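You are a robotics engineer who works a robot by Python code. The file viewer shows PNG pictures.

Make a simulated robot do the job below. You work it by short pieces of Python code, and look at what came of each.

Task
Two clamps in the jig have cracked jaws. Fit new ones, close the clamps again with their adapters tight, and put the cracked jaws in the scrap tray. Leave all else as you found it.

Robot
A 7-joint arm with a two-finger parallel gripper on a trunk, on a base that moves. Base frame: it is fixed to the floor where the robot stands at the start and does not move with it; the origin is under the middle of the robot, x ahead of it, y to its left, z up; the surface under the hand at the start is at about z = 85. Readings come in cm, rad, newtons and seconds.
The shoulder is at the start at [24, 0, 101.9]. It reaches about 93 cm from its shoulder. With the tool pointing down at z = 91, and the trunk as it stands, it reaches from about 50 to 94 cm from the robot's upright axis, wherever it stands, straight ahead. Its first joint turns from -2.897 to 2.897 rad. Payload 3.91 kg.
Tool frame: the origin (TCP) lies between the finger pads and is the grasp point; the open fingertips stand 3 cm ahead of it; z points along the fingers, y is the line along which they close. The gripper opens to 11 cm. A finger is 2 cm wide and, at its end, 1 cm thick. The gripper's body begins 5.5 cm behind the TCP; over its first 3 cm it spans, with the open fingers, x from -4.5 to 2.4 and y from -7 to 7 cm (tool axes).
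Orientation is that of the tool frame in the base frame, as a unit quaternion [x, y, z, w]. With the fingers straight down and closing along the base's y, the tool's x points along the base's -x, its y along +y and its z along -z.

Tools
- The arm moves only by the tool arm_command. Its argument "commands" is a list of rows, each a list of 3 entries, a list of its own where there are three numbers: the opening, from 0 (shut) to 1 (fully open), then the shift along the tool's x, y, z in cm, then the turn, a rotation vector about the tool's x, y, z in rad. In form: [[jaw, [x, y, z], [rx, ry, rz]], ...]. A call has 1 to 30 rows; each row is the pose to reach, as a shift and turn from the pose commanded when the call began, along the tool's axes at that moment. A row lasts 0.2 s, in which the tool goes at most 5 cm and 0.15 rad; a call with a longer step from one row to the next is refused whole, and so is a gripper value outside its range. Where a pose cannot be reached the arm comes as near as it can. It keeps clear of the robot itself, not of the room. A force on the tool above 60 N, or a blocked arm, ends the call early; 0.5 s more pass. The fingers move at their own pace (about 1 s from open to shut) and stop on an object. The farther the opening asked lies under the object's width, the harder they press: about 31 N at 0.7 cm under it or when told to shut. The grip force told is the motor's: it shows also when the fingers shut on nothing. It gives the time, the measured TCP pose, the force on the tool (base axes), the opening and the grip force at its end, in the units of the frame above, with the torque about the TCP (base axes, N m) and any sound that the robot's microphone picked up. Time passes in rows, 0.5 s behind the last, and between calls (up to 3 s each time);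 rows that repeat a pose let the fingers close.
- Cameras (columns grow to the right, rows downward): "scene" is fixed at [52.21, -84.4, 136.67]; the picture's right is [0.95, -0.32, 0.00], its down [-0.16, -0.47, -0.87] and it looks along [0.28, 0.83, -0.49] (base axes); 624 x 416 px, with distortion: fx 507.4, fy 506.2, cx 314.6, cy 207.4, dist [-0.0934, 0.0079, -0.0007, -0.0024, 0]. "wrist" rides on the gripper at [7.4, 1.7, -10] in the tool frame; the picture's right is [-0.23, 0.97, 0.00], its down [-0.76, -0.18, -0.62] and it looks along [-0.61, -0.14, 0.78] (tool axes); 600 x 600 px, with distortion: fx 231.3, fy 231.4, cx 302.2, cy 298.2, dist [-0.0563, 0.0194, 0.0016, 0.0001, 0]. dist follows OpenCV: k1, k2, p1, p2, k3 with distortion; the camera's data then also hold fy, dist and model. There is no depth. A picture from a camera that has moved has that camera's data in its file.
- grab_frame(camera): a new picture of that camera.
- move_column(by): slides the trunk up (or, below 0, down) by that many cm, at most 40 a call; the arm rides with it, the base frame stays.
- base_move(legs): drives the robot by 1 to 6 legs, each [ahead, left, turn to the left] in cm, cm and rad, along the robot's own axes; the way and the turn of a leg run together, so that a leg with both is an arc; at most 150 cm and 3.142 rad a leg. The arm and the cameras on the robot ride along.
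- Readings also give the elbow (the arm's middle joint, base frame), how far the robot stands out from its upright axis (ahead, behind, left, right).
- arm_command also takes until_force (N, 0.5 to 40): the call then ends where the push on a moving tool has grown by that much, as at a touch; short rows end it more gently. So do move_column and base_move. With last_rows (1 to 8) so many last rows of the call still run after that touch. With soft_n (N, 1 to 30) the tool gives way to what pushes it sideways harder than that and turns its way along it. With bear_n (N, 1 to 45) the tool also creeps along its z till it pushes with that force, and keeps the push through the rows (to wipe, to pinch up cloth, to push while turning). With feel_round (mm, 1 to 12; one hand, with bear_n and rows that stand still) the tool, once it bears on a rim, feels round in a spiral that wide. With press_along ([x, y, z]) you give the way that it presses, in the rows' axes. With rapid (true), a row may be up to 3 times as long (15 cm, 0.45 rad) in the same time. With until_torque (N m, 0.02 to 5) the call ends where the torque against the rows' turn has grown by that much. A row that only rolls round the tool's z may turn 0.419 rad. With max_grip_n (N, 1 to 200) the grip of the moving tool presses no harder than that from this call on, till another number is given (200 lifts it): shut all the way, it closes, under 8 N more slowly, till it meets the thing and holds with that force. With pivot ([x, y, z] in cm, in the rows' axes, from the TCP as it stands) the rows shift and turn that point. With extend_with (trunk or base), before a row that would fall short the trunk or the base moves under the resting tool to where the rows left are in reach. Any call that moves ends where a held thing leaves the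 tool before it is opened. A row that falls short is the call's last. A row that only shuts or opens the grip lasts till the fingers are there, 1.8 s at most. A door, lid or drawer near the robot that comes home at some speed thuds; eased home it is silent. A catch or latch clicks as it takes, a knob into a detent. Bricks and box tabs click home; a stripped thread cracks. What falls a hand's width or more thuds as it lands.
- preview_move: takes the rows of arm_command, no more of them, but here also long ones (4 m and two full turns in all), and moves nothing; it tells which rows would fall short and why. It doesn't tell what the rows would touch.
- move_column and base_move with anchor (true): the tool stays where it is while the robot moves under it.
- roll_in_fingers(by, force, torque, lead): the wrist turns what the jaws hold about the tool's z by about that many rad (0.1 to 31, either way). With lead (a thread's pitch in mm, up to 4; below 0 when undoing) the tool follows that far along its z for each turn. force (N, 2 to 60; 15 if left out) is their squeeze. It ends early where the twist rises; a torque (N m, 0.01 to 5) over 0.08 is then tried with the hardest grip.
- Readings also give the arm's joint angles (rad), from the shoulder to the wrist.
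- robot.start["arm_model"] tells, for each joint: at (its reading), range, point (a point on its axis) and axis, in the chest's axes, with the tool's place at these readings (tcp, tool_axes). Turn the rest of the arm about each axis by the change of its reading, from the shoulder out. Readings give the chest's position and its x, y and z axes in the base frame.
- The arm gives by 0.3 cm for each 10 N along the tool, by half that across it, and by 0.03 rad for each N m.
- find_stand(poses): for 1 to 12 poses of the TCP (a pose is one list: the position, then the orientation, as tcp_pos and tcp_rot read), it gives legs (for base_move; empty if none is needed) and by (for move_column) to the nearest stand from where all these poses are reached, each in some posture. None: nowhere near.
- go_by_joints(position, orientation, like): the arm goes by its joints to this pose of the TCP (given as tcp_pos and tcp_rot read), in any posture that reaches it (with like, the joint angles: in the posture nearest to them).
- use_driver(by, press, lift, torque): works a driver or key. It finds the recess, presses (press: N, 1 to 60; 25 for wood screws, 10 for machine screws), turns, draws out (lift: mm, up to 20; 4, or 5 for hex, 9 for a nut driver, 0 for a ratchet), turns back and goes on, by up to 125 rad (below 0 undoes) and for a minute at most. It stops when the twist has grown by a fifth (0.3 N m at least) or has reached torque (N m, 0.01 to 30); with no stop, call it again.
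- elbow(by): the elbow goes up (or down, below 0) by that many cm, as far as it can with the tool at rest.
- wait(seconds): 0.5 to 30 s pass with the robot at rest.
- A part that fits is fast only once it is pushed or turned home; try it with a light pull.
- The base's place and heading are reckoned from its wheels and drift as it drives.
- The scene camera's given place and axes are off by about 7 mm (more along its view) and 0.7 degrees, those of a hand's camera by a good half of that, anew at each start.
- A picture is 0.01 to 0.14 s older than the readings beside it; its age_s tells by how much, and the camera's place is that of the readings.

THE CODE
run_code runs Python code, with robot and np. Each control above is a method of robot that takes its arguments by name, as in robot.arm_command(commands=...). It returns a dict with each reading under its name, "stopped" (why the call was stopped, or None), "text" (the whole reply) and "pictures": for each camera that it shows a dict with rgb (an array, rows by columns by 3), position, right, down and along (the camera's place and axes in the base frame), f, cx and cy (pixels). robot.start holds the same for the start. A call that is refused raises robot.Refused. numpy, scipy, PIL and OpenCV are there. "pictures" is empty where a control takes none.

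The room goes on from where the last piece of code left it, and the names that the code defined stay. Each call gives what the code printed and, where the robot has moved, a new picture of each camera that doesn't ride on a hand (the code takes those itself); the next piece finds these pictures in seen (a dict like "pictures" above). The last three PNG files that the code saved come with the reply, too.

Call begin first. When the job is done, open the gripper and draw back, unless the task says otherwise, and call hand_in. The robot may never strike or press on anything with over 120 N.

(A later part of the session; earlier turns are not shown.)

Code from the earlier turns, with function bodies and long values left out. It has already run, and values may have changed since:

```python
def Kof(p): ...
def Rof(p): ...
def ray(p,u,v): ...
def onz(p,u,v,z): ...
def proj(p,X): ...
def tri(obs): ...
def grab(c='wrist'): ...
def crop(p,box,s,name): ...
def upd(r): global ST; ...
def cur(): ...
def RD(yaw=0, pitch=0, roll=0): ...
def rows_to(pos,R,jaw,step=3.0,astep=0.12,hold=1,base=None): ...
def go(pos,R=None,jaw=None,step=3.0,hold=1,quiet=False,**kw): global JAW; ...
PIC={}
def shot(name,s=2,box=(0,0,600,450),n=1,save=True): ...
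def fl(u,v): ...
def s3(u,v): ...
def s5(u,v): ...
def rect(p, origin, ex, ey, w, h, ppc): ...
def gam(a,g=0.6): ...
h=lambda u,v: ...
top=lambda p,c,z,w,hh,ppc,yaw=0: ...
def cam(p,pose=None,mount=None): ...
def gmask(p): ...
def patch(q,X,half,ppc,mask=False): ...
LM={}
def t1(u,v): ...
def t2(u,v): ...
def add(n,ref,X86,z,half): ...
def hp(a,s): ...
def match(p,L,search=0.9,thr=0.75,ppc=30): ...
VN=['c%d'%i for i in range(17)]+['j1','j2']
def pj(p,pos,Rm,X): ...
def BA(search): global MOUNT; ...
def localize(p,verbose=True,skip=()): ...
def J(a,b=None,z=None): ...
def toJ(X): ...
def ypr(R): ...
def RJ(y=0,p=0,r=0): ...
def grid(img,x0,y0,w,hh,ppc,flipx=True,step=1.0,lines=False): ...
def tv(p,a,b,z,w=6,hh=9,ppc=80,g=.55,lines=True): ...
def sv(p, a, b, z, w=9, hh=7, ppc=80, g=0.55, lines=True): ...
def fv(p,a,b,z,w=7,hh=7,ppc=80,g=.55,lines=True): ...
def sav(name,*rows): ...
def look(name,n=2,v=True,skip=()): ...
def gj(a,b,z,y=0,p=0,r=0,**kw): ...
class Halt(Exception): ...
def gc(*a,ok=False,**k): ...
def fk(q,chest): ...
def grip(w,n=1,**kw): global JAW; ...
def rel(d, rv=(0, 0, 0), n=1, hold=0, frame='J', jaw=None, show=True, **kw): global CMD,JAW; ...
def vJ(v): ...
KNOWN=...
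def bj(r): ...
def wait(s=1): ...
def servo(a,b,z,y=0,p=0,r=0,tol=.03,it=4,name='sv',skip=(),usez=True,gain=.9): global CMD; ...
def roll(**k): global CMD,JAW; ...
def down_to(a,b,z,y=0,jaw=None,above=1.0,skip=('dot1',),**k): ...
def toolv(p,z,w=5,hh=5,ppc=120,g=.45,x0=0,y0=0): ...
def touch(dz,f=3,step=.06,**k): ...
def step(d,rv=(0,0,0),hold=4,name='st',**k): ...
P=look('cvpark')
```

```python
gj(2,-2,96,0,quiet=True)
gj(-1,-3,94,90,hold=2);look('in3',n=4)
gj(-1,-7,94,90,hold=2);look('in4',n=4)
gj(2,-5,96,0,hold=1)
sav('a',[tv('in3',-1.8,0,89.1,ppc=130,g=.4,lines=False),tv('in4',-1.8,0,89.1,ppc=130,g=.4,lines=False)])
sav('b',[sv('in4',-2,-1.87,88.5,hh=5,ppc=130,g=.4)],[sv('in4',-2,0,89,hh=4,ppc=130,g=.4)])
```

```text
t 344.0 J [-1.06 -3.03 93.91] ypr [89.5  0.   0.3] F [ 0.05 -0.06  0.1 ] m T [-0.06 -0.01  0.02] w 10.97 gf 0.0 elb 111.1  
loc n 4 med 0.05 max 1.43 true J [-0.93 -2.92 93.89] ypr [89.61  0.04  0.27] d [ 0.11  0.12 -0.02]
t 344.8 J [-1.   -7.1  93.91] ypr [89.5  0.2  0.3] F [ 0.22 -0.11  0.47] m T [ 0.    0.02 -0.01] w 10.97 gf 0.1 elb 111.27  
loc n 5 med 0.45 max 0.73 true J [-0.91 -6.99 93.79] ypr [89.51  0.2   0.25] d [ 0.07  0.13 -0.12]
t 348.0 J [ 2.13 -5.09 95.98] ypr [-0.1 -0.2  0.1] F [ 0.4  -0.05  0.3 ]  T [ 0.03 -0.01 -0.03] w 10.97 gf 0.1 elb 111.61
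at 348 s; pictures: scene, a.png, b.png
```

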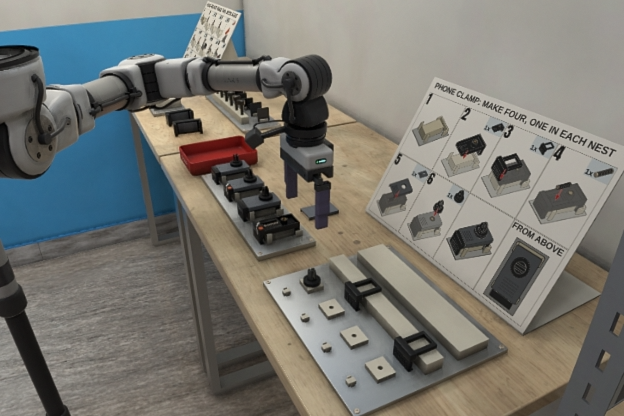

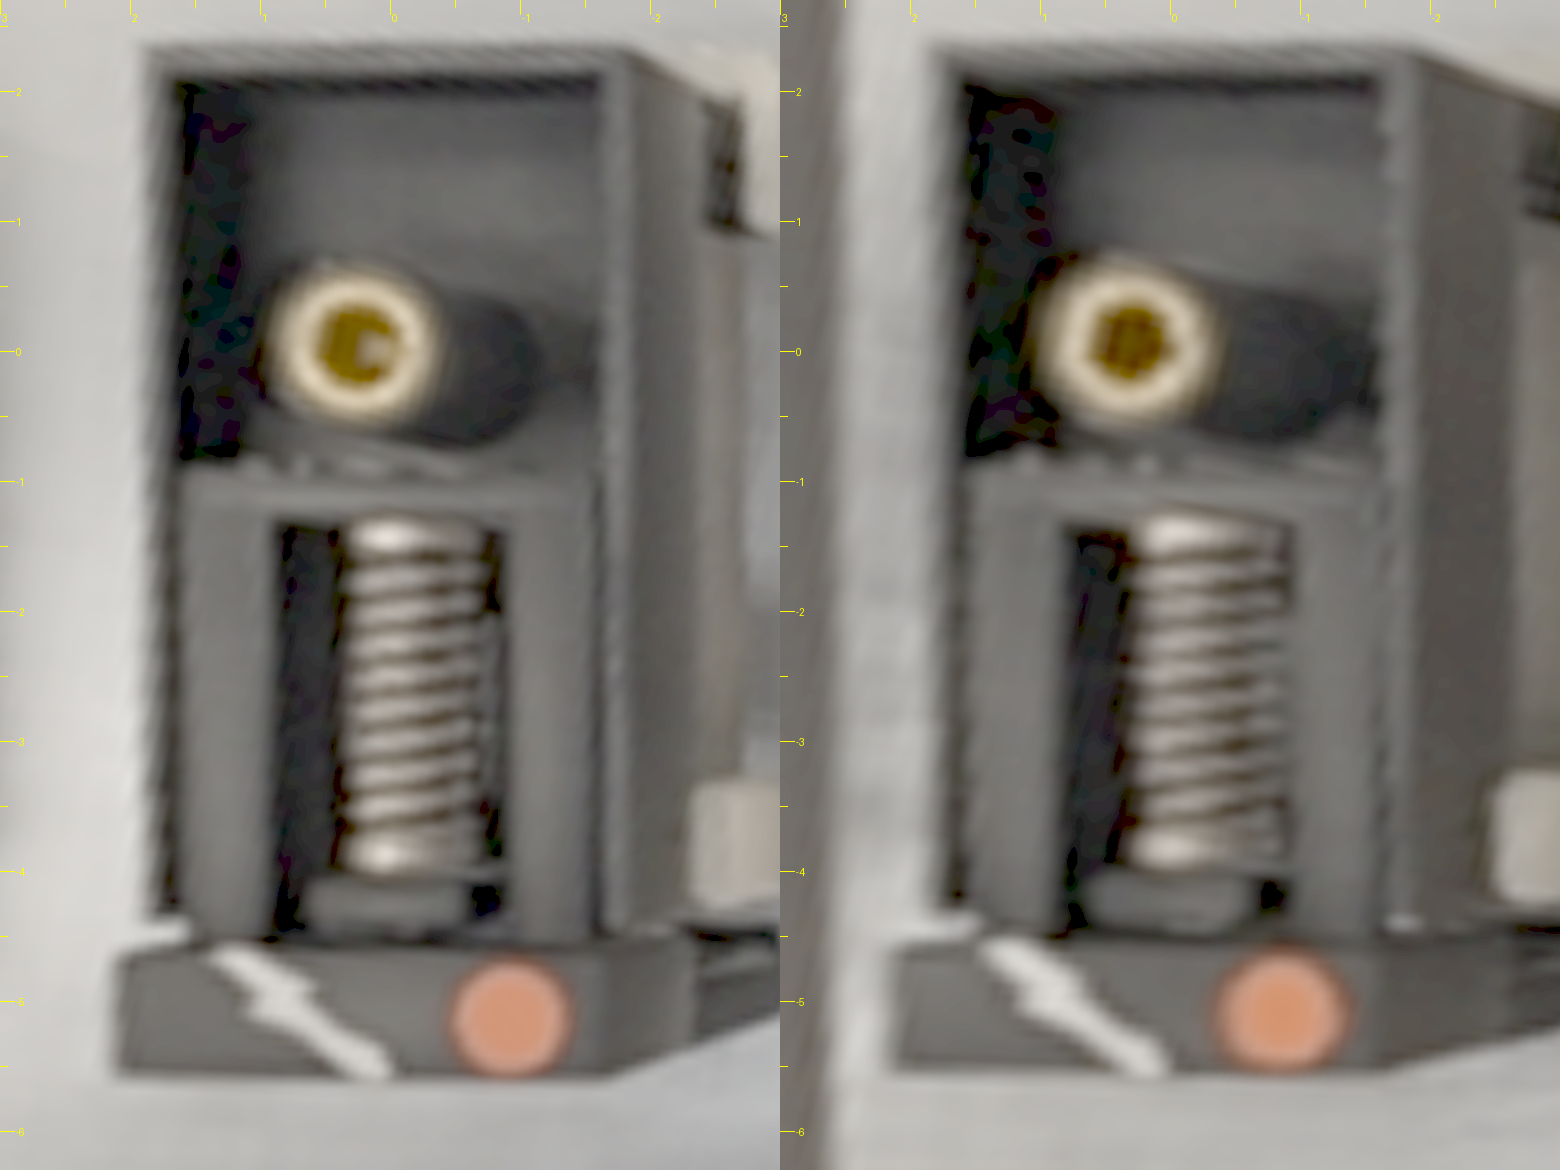

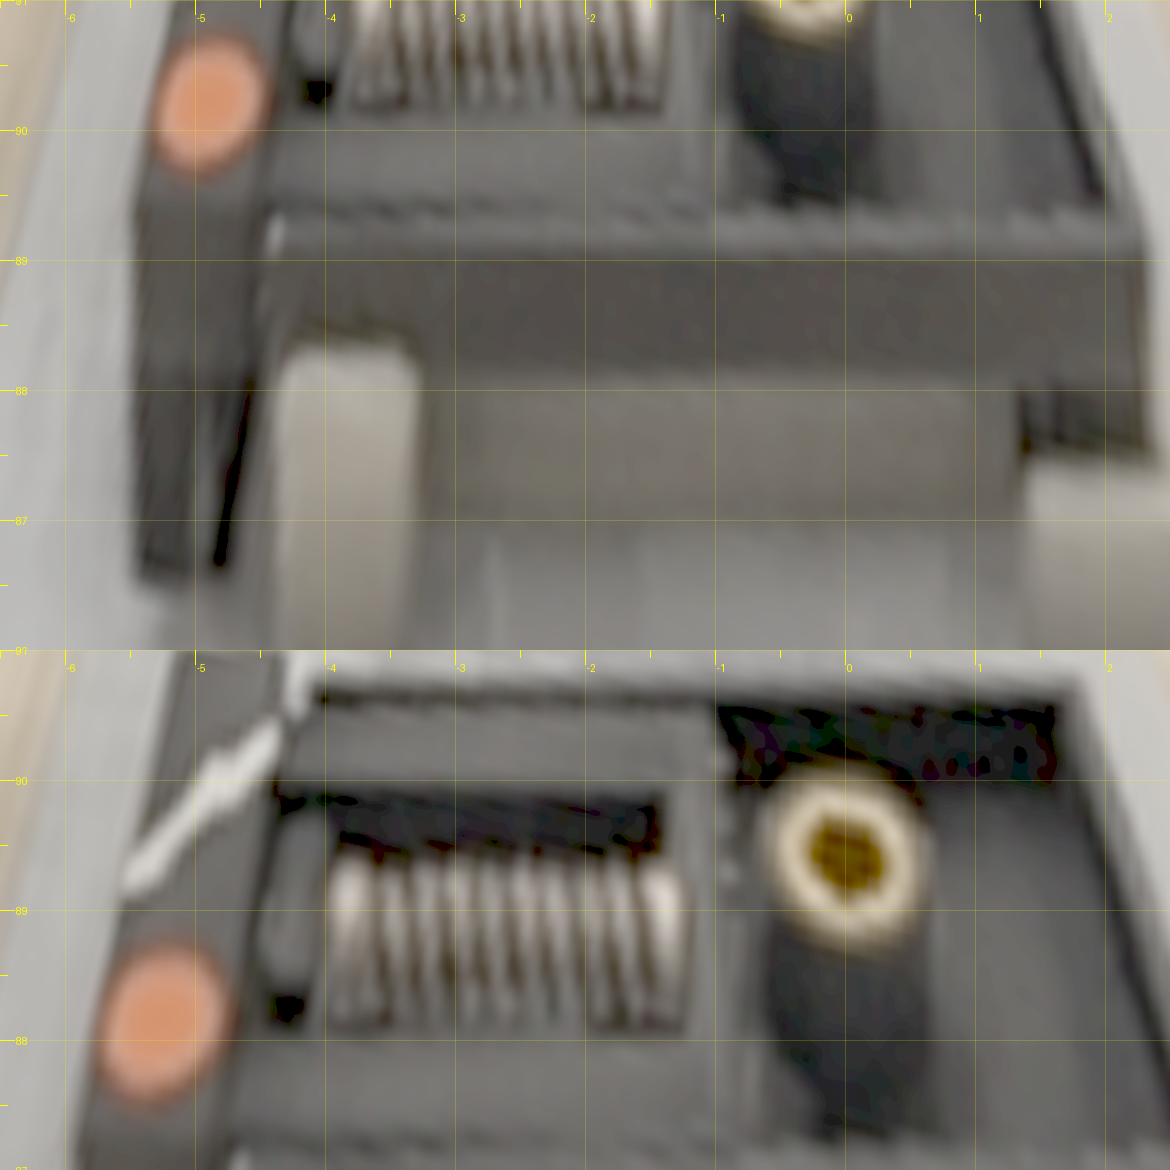

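```python
gj(-5.6,0,95,jaw=5.2/11,hold=1)
down_to(-5.6,-0.06,91.25,skip=())
P=look('jw0',n=3)
grip(0,2,max_grip_n=20);wait(.8)
P=look('jw1',n=3)
step((0.04,0,.15),name='jw2');step((0,0,.2),name='jw3')
sav('a',[tv(n,-3,0,89.1,w=5.5,hh=7,ppc=120,g=.45,lines=False) for n in ('jw0','jw1')],[tv(n,-3,0,89.1,w=5.5,hh=7,ppc=120,g=.45,lines=False) for n in ('jw2','jw3')])
```

```text
t 349.5 J [-5.69 -0.06 94.8 ] ypr [-0.3 -0.   0. ] F [ 0.28 -0.14  0.4 ]  T [ 0.02 -0.02  0.01] w 5.15 gf 0.1 elb 109.88  
loc n 6 med 0.23 max 0.49 true J [-5.54 -0.2  92.03] ypr [-0.32  0.02 -0.04] d [ 0.08  0.   -0.09]
loc n 5 med 0.12 max 2.35 true J [-5.59 -0.01 91.7 ] ypr [-0.38  0.02 -0.01] d [-0.02  0.02 -0.02]
loc n 4 med 0.22 max 3.22 true J [-5.52 -0.01 91.28] ypr [ 0.1  -0.   -0.08] d [ 0.1   0.   -0.03]
loc n 4 med 0.23 max 1.26 true J [-5.58 -0.09 91.3 ] ypr [ 0.09  0.   -0.07] d [ 0.09  0.01 -0.08]
loc n 4 med 0.18 max 2.46 true J [-5.6  -0.01 91.27] ypr [ 0.1  -0.01 -0.03] d [ 0.11  0.02 -0.09]
  tip err [ 0.   -0.05 -0.02]
loc n 4 med 0.18 max 2.5 true J [-5.6  -0.01 91.27] ypr [ 0.1  -0.01 -0.03] d [ 0.11  0.02 -0.09]
t 354.8 J [-5.72 -0.01 91.36] ypr [ 0.1 -0.  -0.1] F [-0.01 -0.12 -0.11] m T [-0.01 -0.02 -0.01] w 3.72 gf 18.5 elb 109.66  
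t 355.6 J [-5.72 -0.01 91.36] ypr [ 0.1 -0.  -0.1] F [ 0.12 -0.08  0.18] m T [-0.02 -0.01 -0.01] w 3.72 gf 17.4 elb 109.66  
loc n 4 med 0.18 max 2.59 true J [-5.6  -0.01 91.26] ypr [ 0.11 -0.01 -0.03] d [ 0.12  0.02 -0.1 ]
true [-5.58 -0.06 91.38] [ 0.11 -0.   -0.11] F [-0.21  0.17 -0.35] T [ 0.01 -0.02  0.  ] w 3.72  
true [-5.59 -0.05 91.49] [ 0.11  0.01 -0.09] F [0.15 0.2  0.11] T [ 0.02 -0.02 -0.02] w 3.72
at 358 s; pictures: scene, a.png
```

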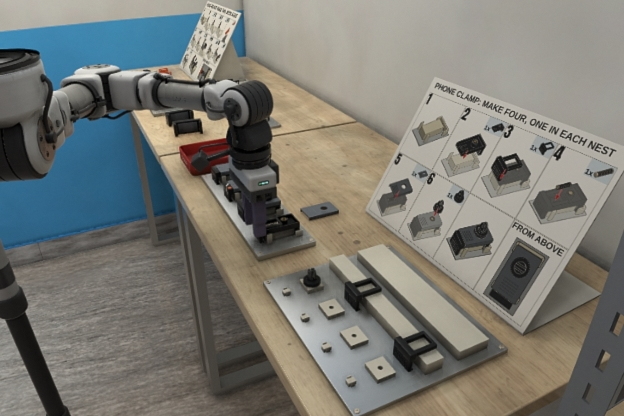

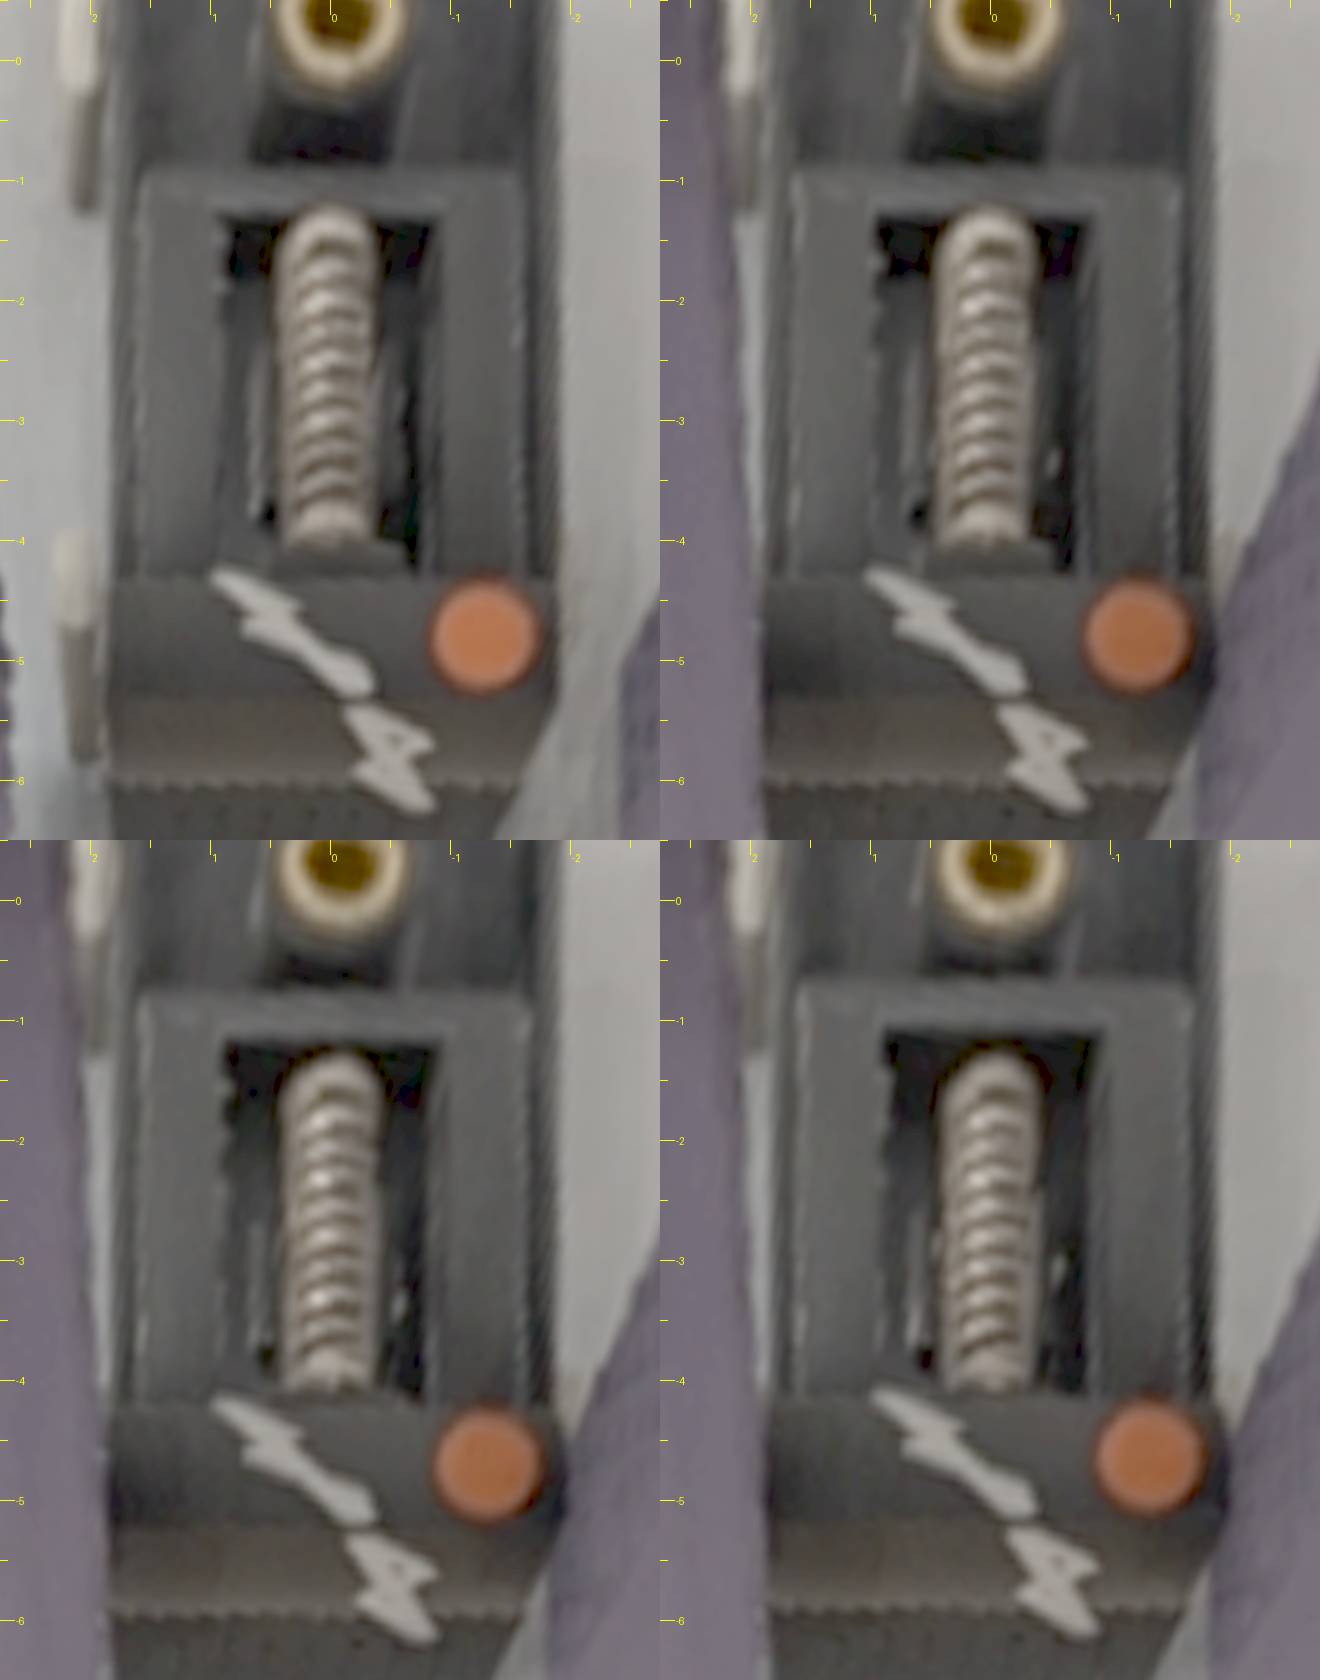

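```python
step((0,0,.35),name='jw4');step((0,0,.45),name='jw5')
rel((-.5,0,.3),n=2);rel((0,0,4),n=3,hold=1)
# more landmarks
def add_wood(name,Xj,half,refs,z=85.12,minstd=1.0):
    X=J(Xj[0],Xj[1],z);best=None
    for v in refs:
        p=PIC[v]
        if 'mask' not in p: p['mask']=gmask(p)
        q=cam(p);d=X-q['position'];Xc=Rof(q)@d
        if Xc[2]<4 or np.hypot(*Xc[:2])/Xc[2]>1.3: continue
        if patch(q,X,half+.6,10,True).min()<255: continue
        s=np.linalg.norm(d)*(np.linalg.norm(d)/abs(d[2]))
        if best is None or s<best[0]: best=(s,v)
    if best is None: return
    L=dict(X=X,ref=best[1],half=half,uv=tuple(proj(cam(PIC[best[1]]),X)[0]))
    ob=[(cam(PIC[v]),*m[0]) for v in refs for m in [match(PIC[v],L,.35,.8)] if m is not None]
    if len(ob)<4: return
    e=np.array([np.linalg.norm(proj(o[0],X)[0]-o[1:]) for o in ob])
    if np.median(e)<.17 and np.percentile(e,85)<.4: LM[name]=L;return name,best[1],len(ob),np.median(e).round(2)
refs=VN[:17]+['k1','k3','u1','u2','t0','ad1p']
out=[]
for b in np.arange(-44,34,2.6): out.append(add_wood('f%d'%round(b*10),(-9.6 if b>-10 else -11,b),1.1,refs))
for b in np.arange(-10,34,2.6): out.append(add_wood('ff%d'%round(b*10),(-11.8,b),1.1,refs))
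for a in np.arange(-7,8,2.4): out.append(add_wood('m%d'%round(a*10),(a,-8.3),1.1,refs))
for b in np.arange(14,34,3): out.append(add_wood('r%d'%round(b*10),(8.5,b),1.3,refs))
print([o for o in out if o])
for n in ('jw0','jw1','jw2','jw3','jw4','jw5'): localize(PIC[n])
P=look('jw6',n=3)
sav('a',[tv(n,-3,0,89.1,w=5.5,hh=7,ppc=100,g=.45,lines=False) for n in ('jw1','jw4','jw5')],[toolv(n,2.15,w=5.5,hh=7,ppc=100,x0=2) for n in ('jw1','jw6')])
```

```text
true [-5.59 -0.03 91.9 ] [ 0.14 -0.02 -0.09] F [ 0.3  -0.02 -0.25] T [-0.01 -0.01 -0.01] w 3.72  
true [-5.58 -0.01 92.34] [ 0.13  0.01 -0.16] F [-0.02 -0.08 -0.04] T [-0.01 -0.01 -0.01] w 3.72  
t 360.7 J [-6.22  0.22 92.83] ypr [ 0.1 -0.  -0.1] F [-0.76 -0.4  -0.9 ]  T [0.01 0.01 0.  ] w 3.72 gf 18.0 elb 109.97  
t 361.7 J [-6.13  0.1  96.88] ypr [ 0.1 -0.  -0.1] F [0.52 0.84 0.4 ]  T [0.   0.01 0.  ] w 3.72 gf 17.5 elb 111.56  
[('f-128', 'c0', 9, np.float64(0.12)), ('f-102', 'u1', 10, np.float64(0.17)), ('ff-74', 'u1', 9, np.float64(0.14)), ('ff56', 'u2', 9, np.float64(0.17)), ('m-70', 'c5', 11, np.float64(0.17)), ('m2', 'ad1p', 14, np.float64(0.14)), ('m74', 'c16', 15, np.float64(0.17)), ('r200', 'k3', 11, np.float64(0.15))]
loc n 9 med 0.1 max 2.22 true J [-5.61 -0.01 91.28] ypr [ 0.16 -0.02 -0.01] d [ 0.1   0.02 -0.08]
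loc n 9 med 0.09 max 2.33 true J [-5.61 -0.01 91.28] ypr [ 0.17 -0.03 -0.  ] d [ 0.11  0.01 -0.08]
loc n 9 med 0.1 max 1.85 true J [-5.6  -0.01 91.45] ypr [ 0.16 -0.05 -0.06] d [-0.01  0.01  0.05]
loc n 9 med 0.1 max 1.92 true J [-5.61 -0.01 91.56] ypr [ 0.14 -0.03 -0.02] d [ 0.02  0.04 -0.02]
loc n 10 med 0.12 max 1.18 true J [-5.6  -0.01 91.97] ypr [ 0.15 -0.04 -0.  ] d [ 0.04 -0.14 -0.  ]
loc n 11 med 0.16 max 0.87 true J [-5.59  0.   92.42] ypr [ 0.15 -0.08 -0.03] d [-0.    0.06  0.  ]
loc n 12 med 0.1 max 0.44 true J [-6.09  0.01 96.81] ypr [ 0.13 -0.   -0.07] d [ 0.04 -0.09 -0.07]
at 362 s; pictures: scene, a.png
```

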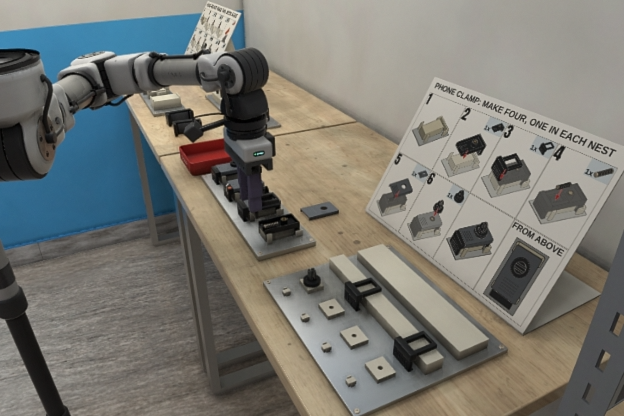

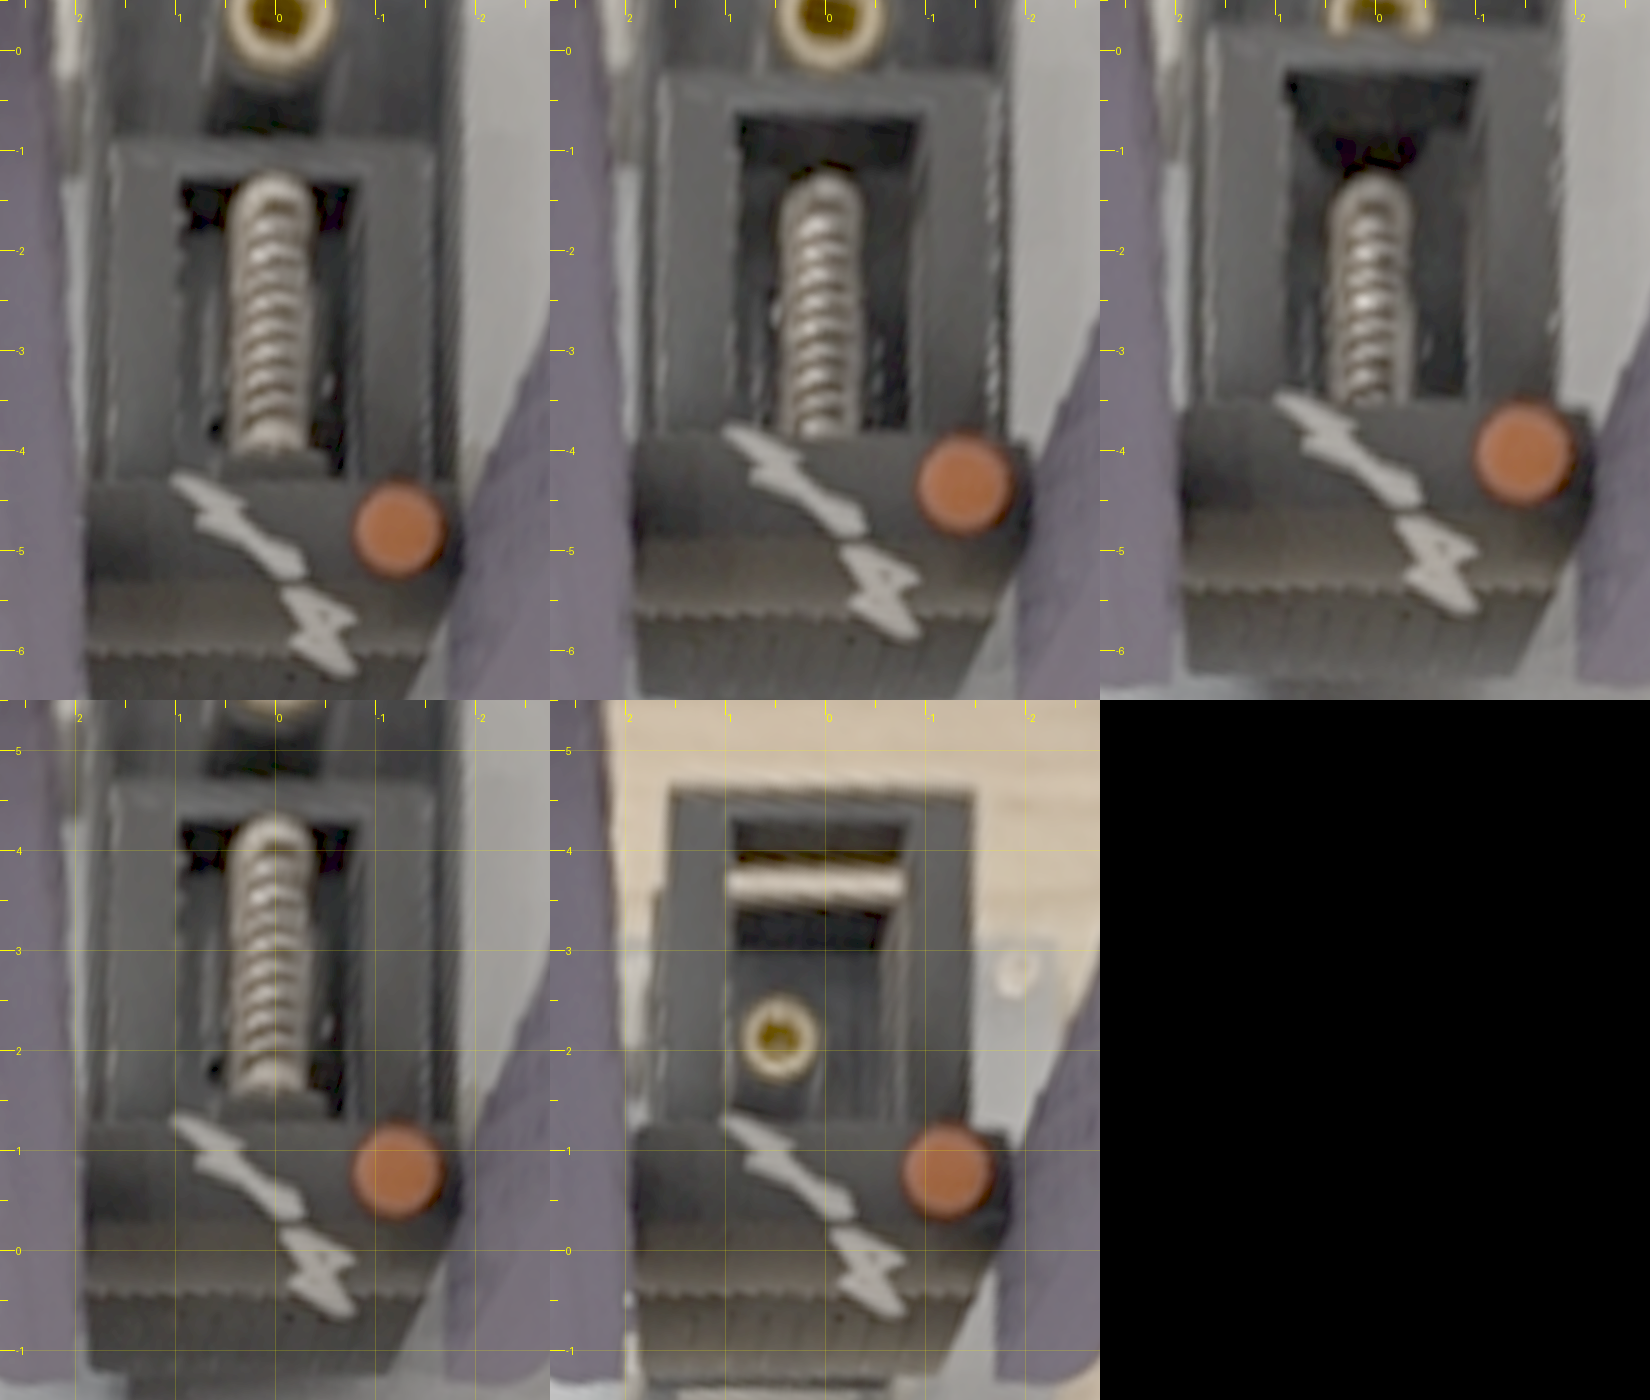

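```python
gj(-3,-12,98,quiet=True)
gj(0.81,-30.0,96,quiet=True)
down_to(0.81,-30.0,91.4,skip=(),it=2)
touch(-1.0,2.5)
P=look('park1',n=3)
grip(5.2,2)
P=look('park1o',n=3)
rel((0,0,4.5),n=3)
gj(8,-27.5,95,jaw=1,hold=2);look('rail1',n=3)
sav('a',[tv('rail1',3,-26.5,88.7,w=12,hh=7,ppc=110,g=.5)],[toolv(n,2.15,w=5.5,hh=7,ppc=100,x0=2) for n in ('park1','park1o')])
```

```text
loc n 6 med 0.1 max 0.76 true J [  0.74 -30.17  92.25] ypr [-0.26 -0.12  0.15] d [ 0.06  0.09 -0.02]
loc n 4 med 0.07 max 0.3 true J [  0.93 -29.84  91.71] ypr [-0.28 -0.13  0.08] d [-0.03 -0.09 -0.1 ]
loc n 4 med 0.06 max 0.32 true J [  0.83 -30.03  91.51] ypr [-0.29 -0.11  0.08] d [ 0.06 -0.06 -0.09]
  tip err [-0.01  0.03 -0.11]
touch t 371.6 J [  0.69 -29.83  90.92] ypr [-0.3 -0.1  0.1] F [ 0.14 -0.15  0.1 ] m T [ 0.    0.02 -0.04] w 3.72 gf 17.8 elb 110.08  
loc n 4 med 0.1 max 0.2 true J [  0.77 -30.02  90.84] ypr [-0.3  -0.12  0.03] d [ 0.1  -0.17 -0.08]
t 372.3 J [  0.69 -29.83  90.92] ypr [-0.3 -0.1  0.1] F [ 0.13 -0.33  0.09] m T [0.01 0.02 0.  ] w 5.23 gf 0.1 elb 110.08  
loc n 4 med 0.11 max 0.22 true J [  0.77 -30.02  90.84] ypr [-0.31 -0.13  0.03] d [ 0.1  -0.17 -0.08]
t 373.4 J [  0.66 -29.82  95.35] ypr [-0.3 -0.1  0.1] F [-0.48  0.87 -1.  ]  T [ 0.02  0.05 -0.01] w 5.23 gf 0.1 elb 111.85  
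t 374.5 J [  7.92 -27.43  94.82] ypr [ 0.1 -0.3  0. ] F [ 0.6   0.16 -0.7 ] m T [ 0.01 -0.01  0.  ] w 10.99 gf 0.1 elb 111.91  
loc n 5 med 0.17 max 0.36 true J [  7.92 -27.57  94.83] ypr [ 0.15 -0.27  0.08] d [ 0.01 -0.14  0.01]
at 374 s; pictures: scene, a.png
```

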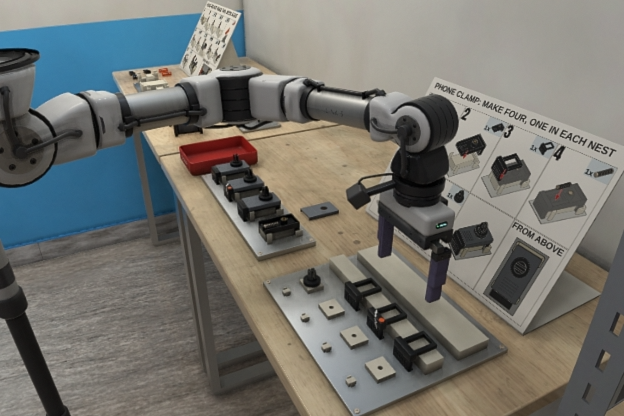

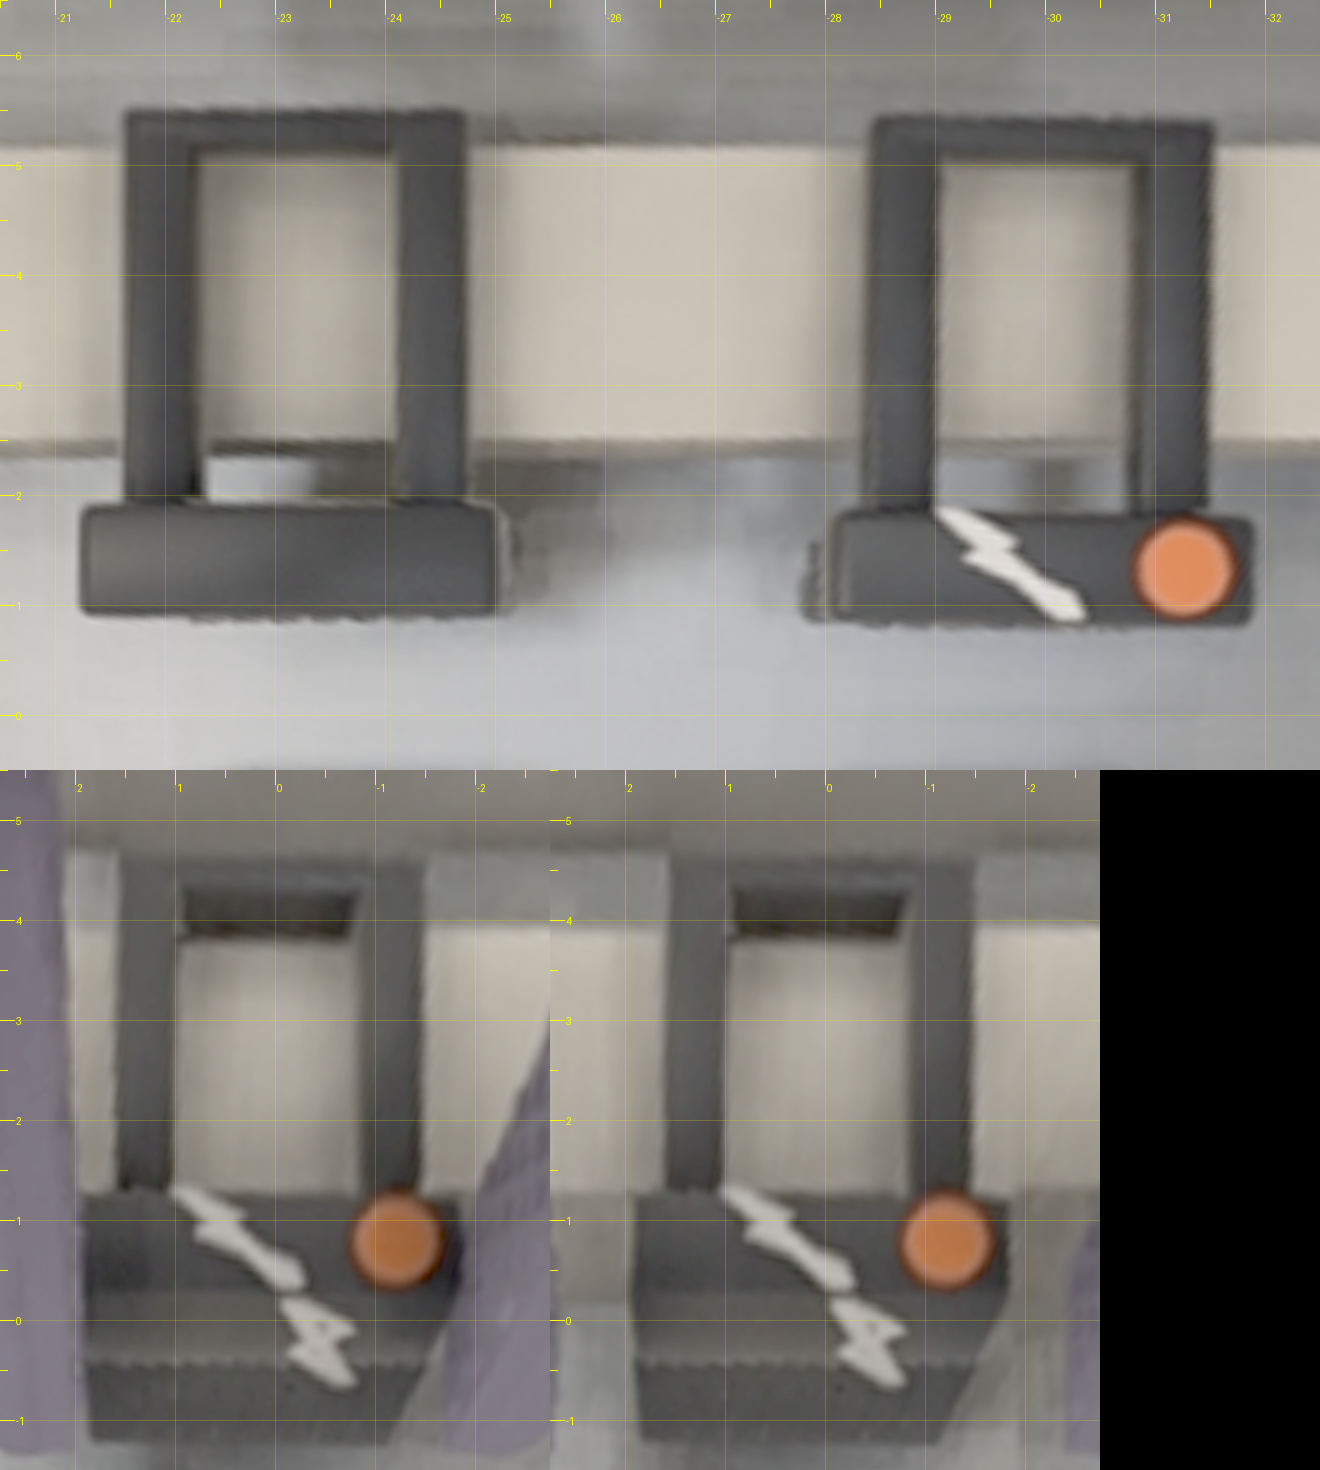

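```python
gj(4.5,-1.6,96.2,quiet=True);gj(4.5,-1.6,93.5,hold=2);look('in5',n=4)
gj(4.5,-1.6,96.2,quiet=True)
gj(0.85,-23.23,96,jaw=5.2/11,quiet=True)
down_to(0.85,-23.23,90.84,skip=(),above=2.5)
P=look('nj0',n=3)
grip(0,2,max_grip_n=25);wait(.6)
P=look('nj1',n=3)
rel((0,0,.6),n=3);rel((0,0,5),n=3)
gj(-3,-12,98,quiet=True)
gj(-6.1,0,96.8,hold=2)
P=look('nj2',n=3)
sav('a',[tv('in5',-1.5,0,89.1,ppc=120,g=.4,lines=True)])
sav('b',[toolv(n,2.15,w=5.5,hh=7,ppc=100,x0=2) for n in ('park1','nj1')],[toolv(n,2.15,w=5.5,hh=7,ppc=100,x0=2) for n in ('jw6','nj2')])
```

```text
t 377.5 J [ 4.55 -1.64 93.37] ypr [ 0.1 -0.   0. ] F [ 0.21 -0.11 -0.36] m T [-0.03  0.01  0.  ] w 10.99 gf 0.0 elb 109.94  
loc n 8 med 0.12 max 0.53 true J [ 4.59 -1.71 93.41] ypr [ 0.09 -0.03 -0.05] d [ 0.05 -0.05  0.04]
loc n 10 med 0.09 max 0.37 true J [  0.9  -23.38  93.4 ] ypr [ 0.34 -0.31  0.1 ] d [ 0.   -0.13 -0.02]
loc n 9 med 0.13 max 1.0 true J [  0.91 -23.16  91.11] ypr [ 0.33 -0.34  0.  ] d [ 0.02 -0.14 -0.12]
loc n 8 med 0.12 max 0.53 true J [  0.89 -23.3   90.9 ] ypr [ 0.35 -0.25  0.03] d [ 0.03 -0.22 -0.04]
loc n 7 med 0.13 max 0.41 true J [  0.89 -23.3   90.79] ypr [ 0.36 -0.26  0.05] d [ 0.01 -0.07  0.02]
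loc n 7 med 0.12 max 0.32 true J [  0.88 -23.29  90.8 ] ypr [ 0.37 -0.22  0.02] d [ 0.01 -0.06  0.03]
  tip err [-0.02  0.06  0.04]
loc n 7 med 0.15 max 0.29 true J [  0.88 -23.29  90.8 ] ypr [ 0.37 -0.22  0.02] d [ 0.01 -0.06  0.03]
t 385.5 J [  0.89 -23.07  90.86] ypr [ 0.5 -0.1  0. ] F [ 0.12 -0.22  0.01] m T [-0.02 -0.01  0.02] w 3.71 gf 22.5 elb 109.22  
t 386.1 J [  0.89 -23.07  90.86] ypr [ 0.4 -0.2  0. ] F [ 0.37  0.35 -0.27] m T [ 0.02 -0.   -0.01] w 3.71 gf 23.1 elb 109.22  
loc n 9 med 0.21 max 1.33 true J [  0.86 -23.22  90.8 ] ypr [ 0.33 -0.29 -0.  ] d [-0.01 -0.15 -0.06]
t 387.0 J [  0.67 -23.12  91.47] ypr [ 0.4 -0.2  0. ] F [ 0.01  0.1  -0.5 ]  T [ 0.03 -0.    0.02] w 3.71 gf 22.8 elb 109.66  
t 388.1 J [  0.71 -23.18  96.24] ypr [ 0.5 -0.1  0.1] F [ 0.03  0.2  -0.8 ]  T [-0.04  0.02  0.  ] w 3.71 gf 22.7 elb 111.84  
t 390.8 J [-6.07  0.1  96.91] ypr [ 0.4 -0.2  0. ] F [-0.11 -0.84 -0.48] m T [0.   0.01 0.05] w 3.71 gf 22.4 elb 112.46  
loc n 13 med 0.13 max 0.44 true J [-6.08  0.04 96.79] ypr [ 0.29 -0.23  0.03] d [-0.01 -0.06 -0.12]
at 391 s; pictures: scene, a.png, b.png
```

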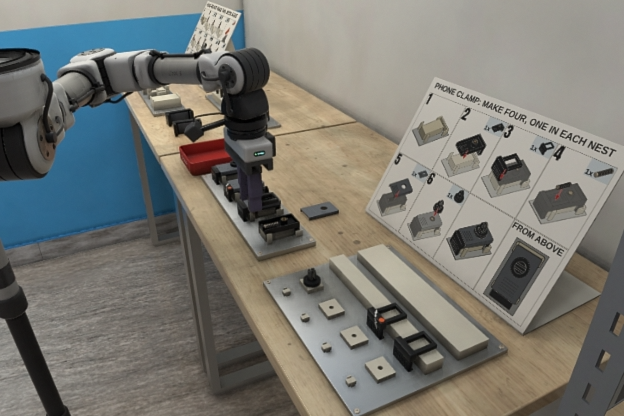

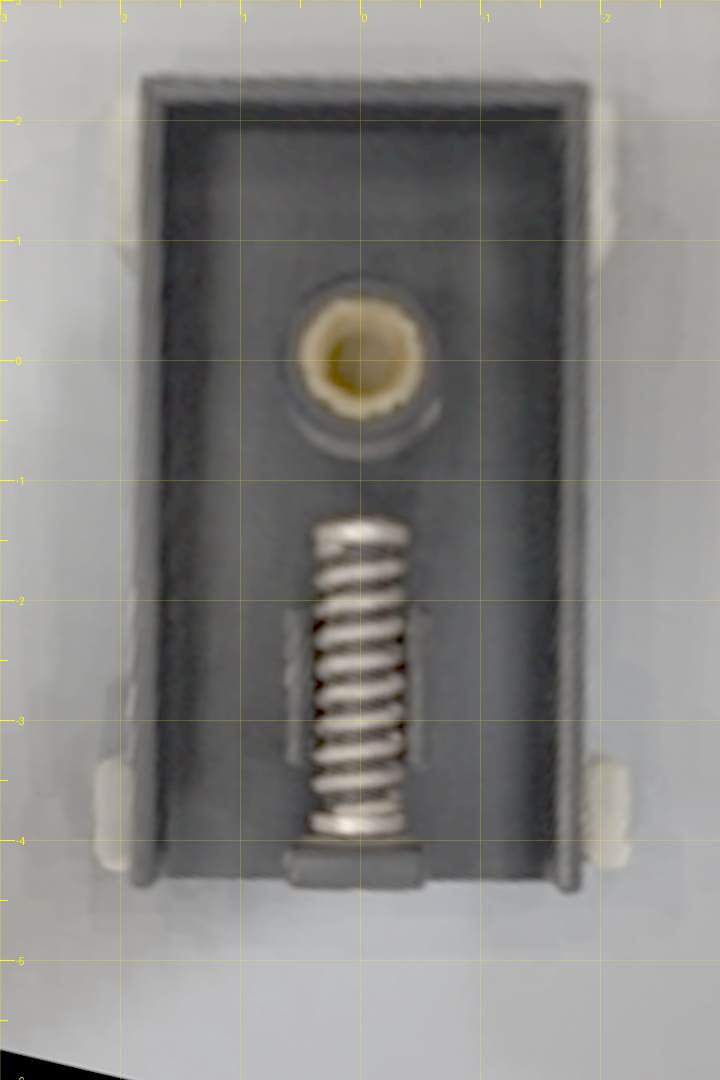

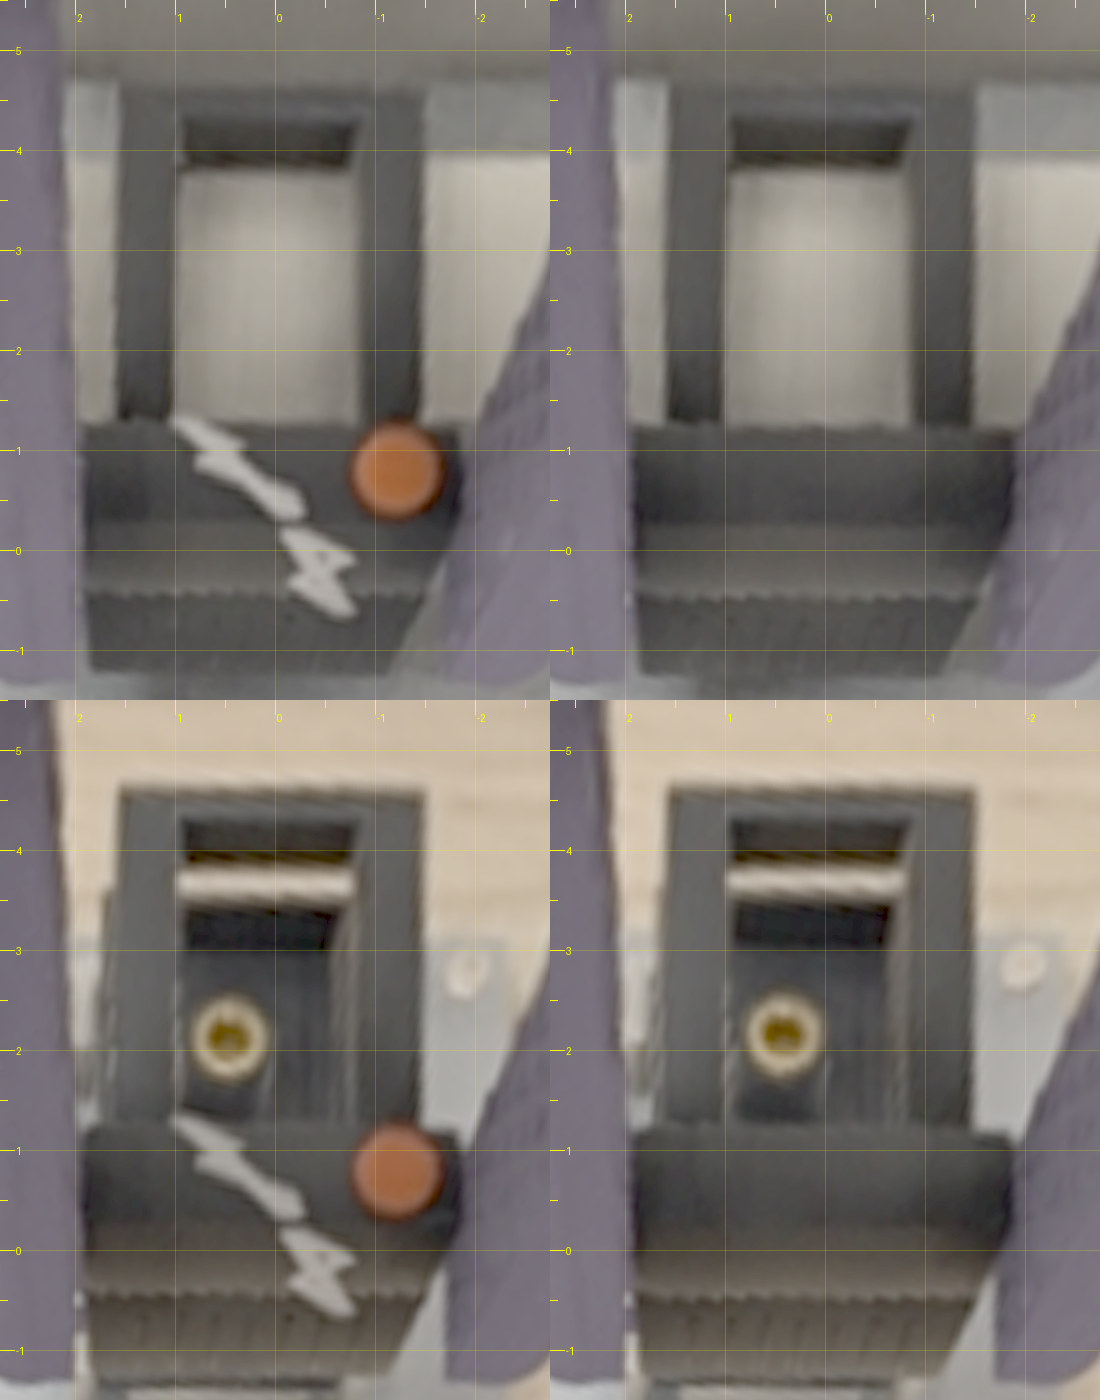

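```python
gj(-6.05,0,92.6,-0.3,hold=2,step=1.5)
P=look('sv');e=np.array([-5.6,-0.03,92.3])-toJ(P['true'][0]);rel(e,n=2,hold=2,show=False)
P=servo(-5.55,-0.03,92.2,-0.2,it=6,tol=.025)
sav('a',[tv(n,-3,0,89.1,w=5.5,hh=7,ppc=120,g=.45,lines=False) for n in ('jw5','sv')])
```

```text
t 391.9 J [-6.07 -0.11 92.69] ypr [-0.2 -0.1  0. ] F [-0.04 -0.07 -0.7 ] m T [-0.01 -0.02 -0.01] w 3.71 gf 22.7 elb 110.0  
loc n 10 med 0.12 max 0.32 true J [-6.08 -0.12 92.61] ypr [-0.15 -0.15  0.11] d [-0.01 -0.01 -0.08]
loc n 11 med 0.18 max 1.23 true J [-5.6  0.  92.3] ypr [-0.14 -0.18  0.08] d [-0.09 -0.01  0.04]
loc n 11 med 0.18 max 1.34 true J [-5.51 -0.04 92.19] ypr [-0.14 -0.24  0.06] d [-0.06 -0.06  0.08]
loc n 11 med 0.15 max 1.39 true J [-5.51 -0.04 92.19] ypr [-0.15 -0.21  0.06] d [-0.06 -0.06  0.08]
  tip err [-0.02  0.01  0.01]
at 394 s; pictures: scene, a.png
```

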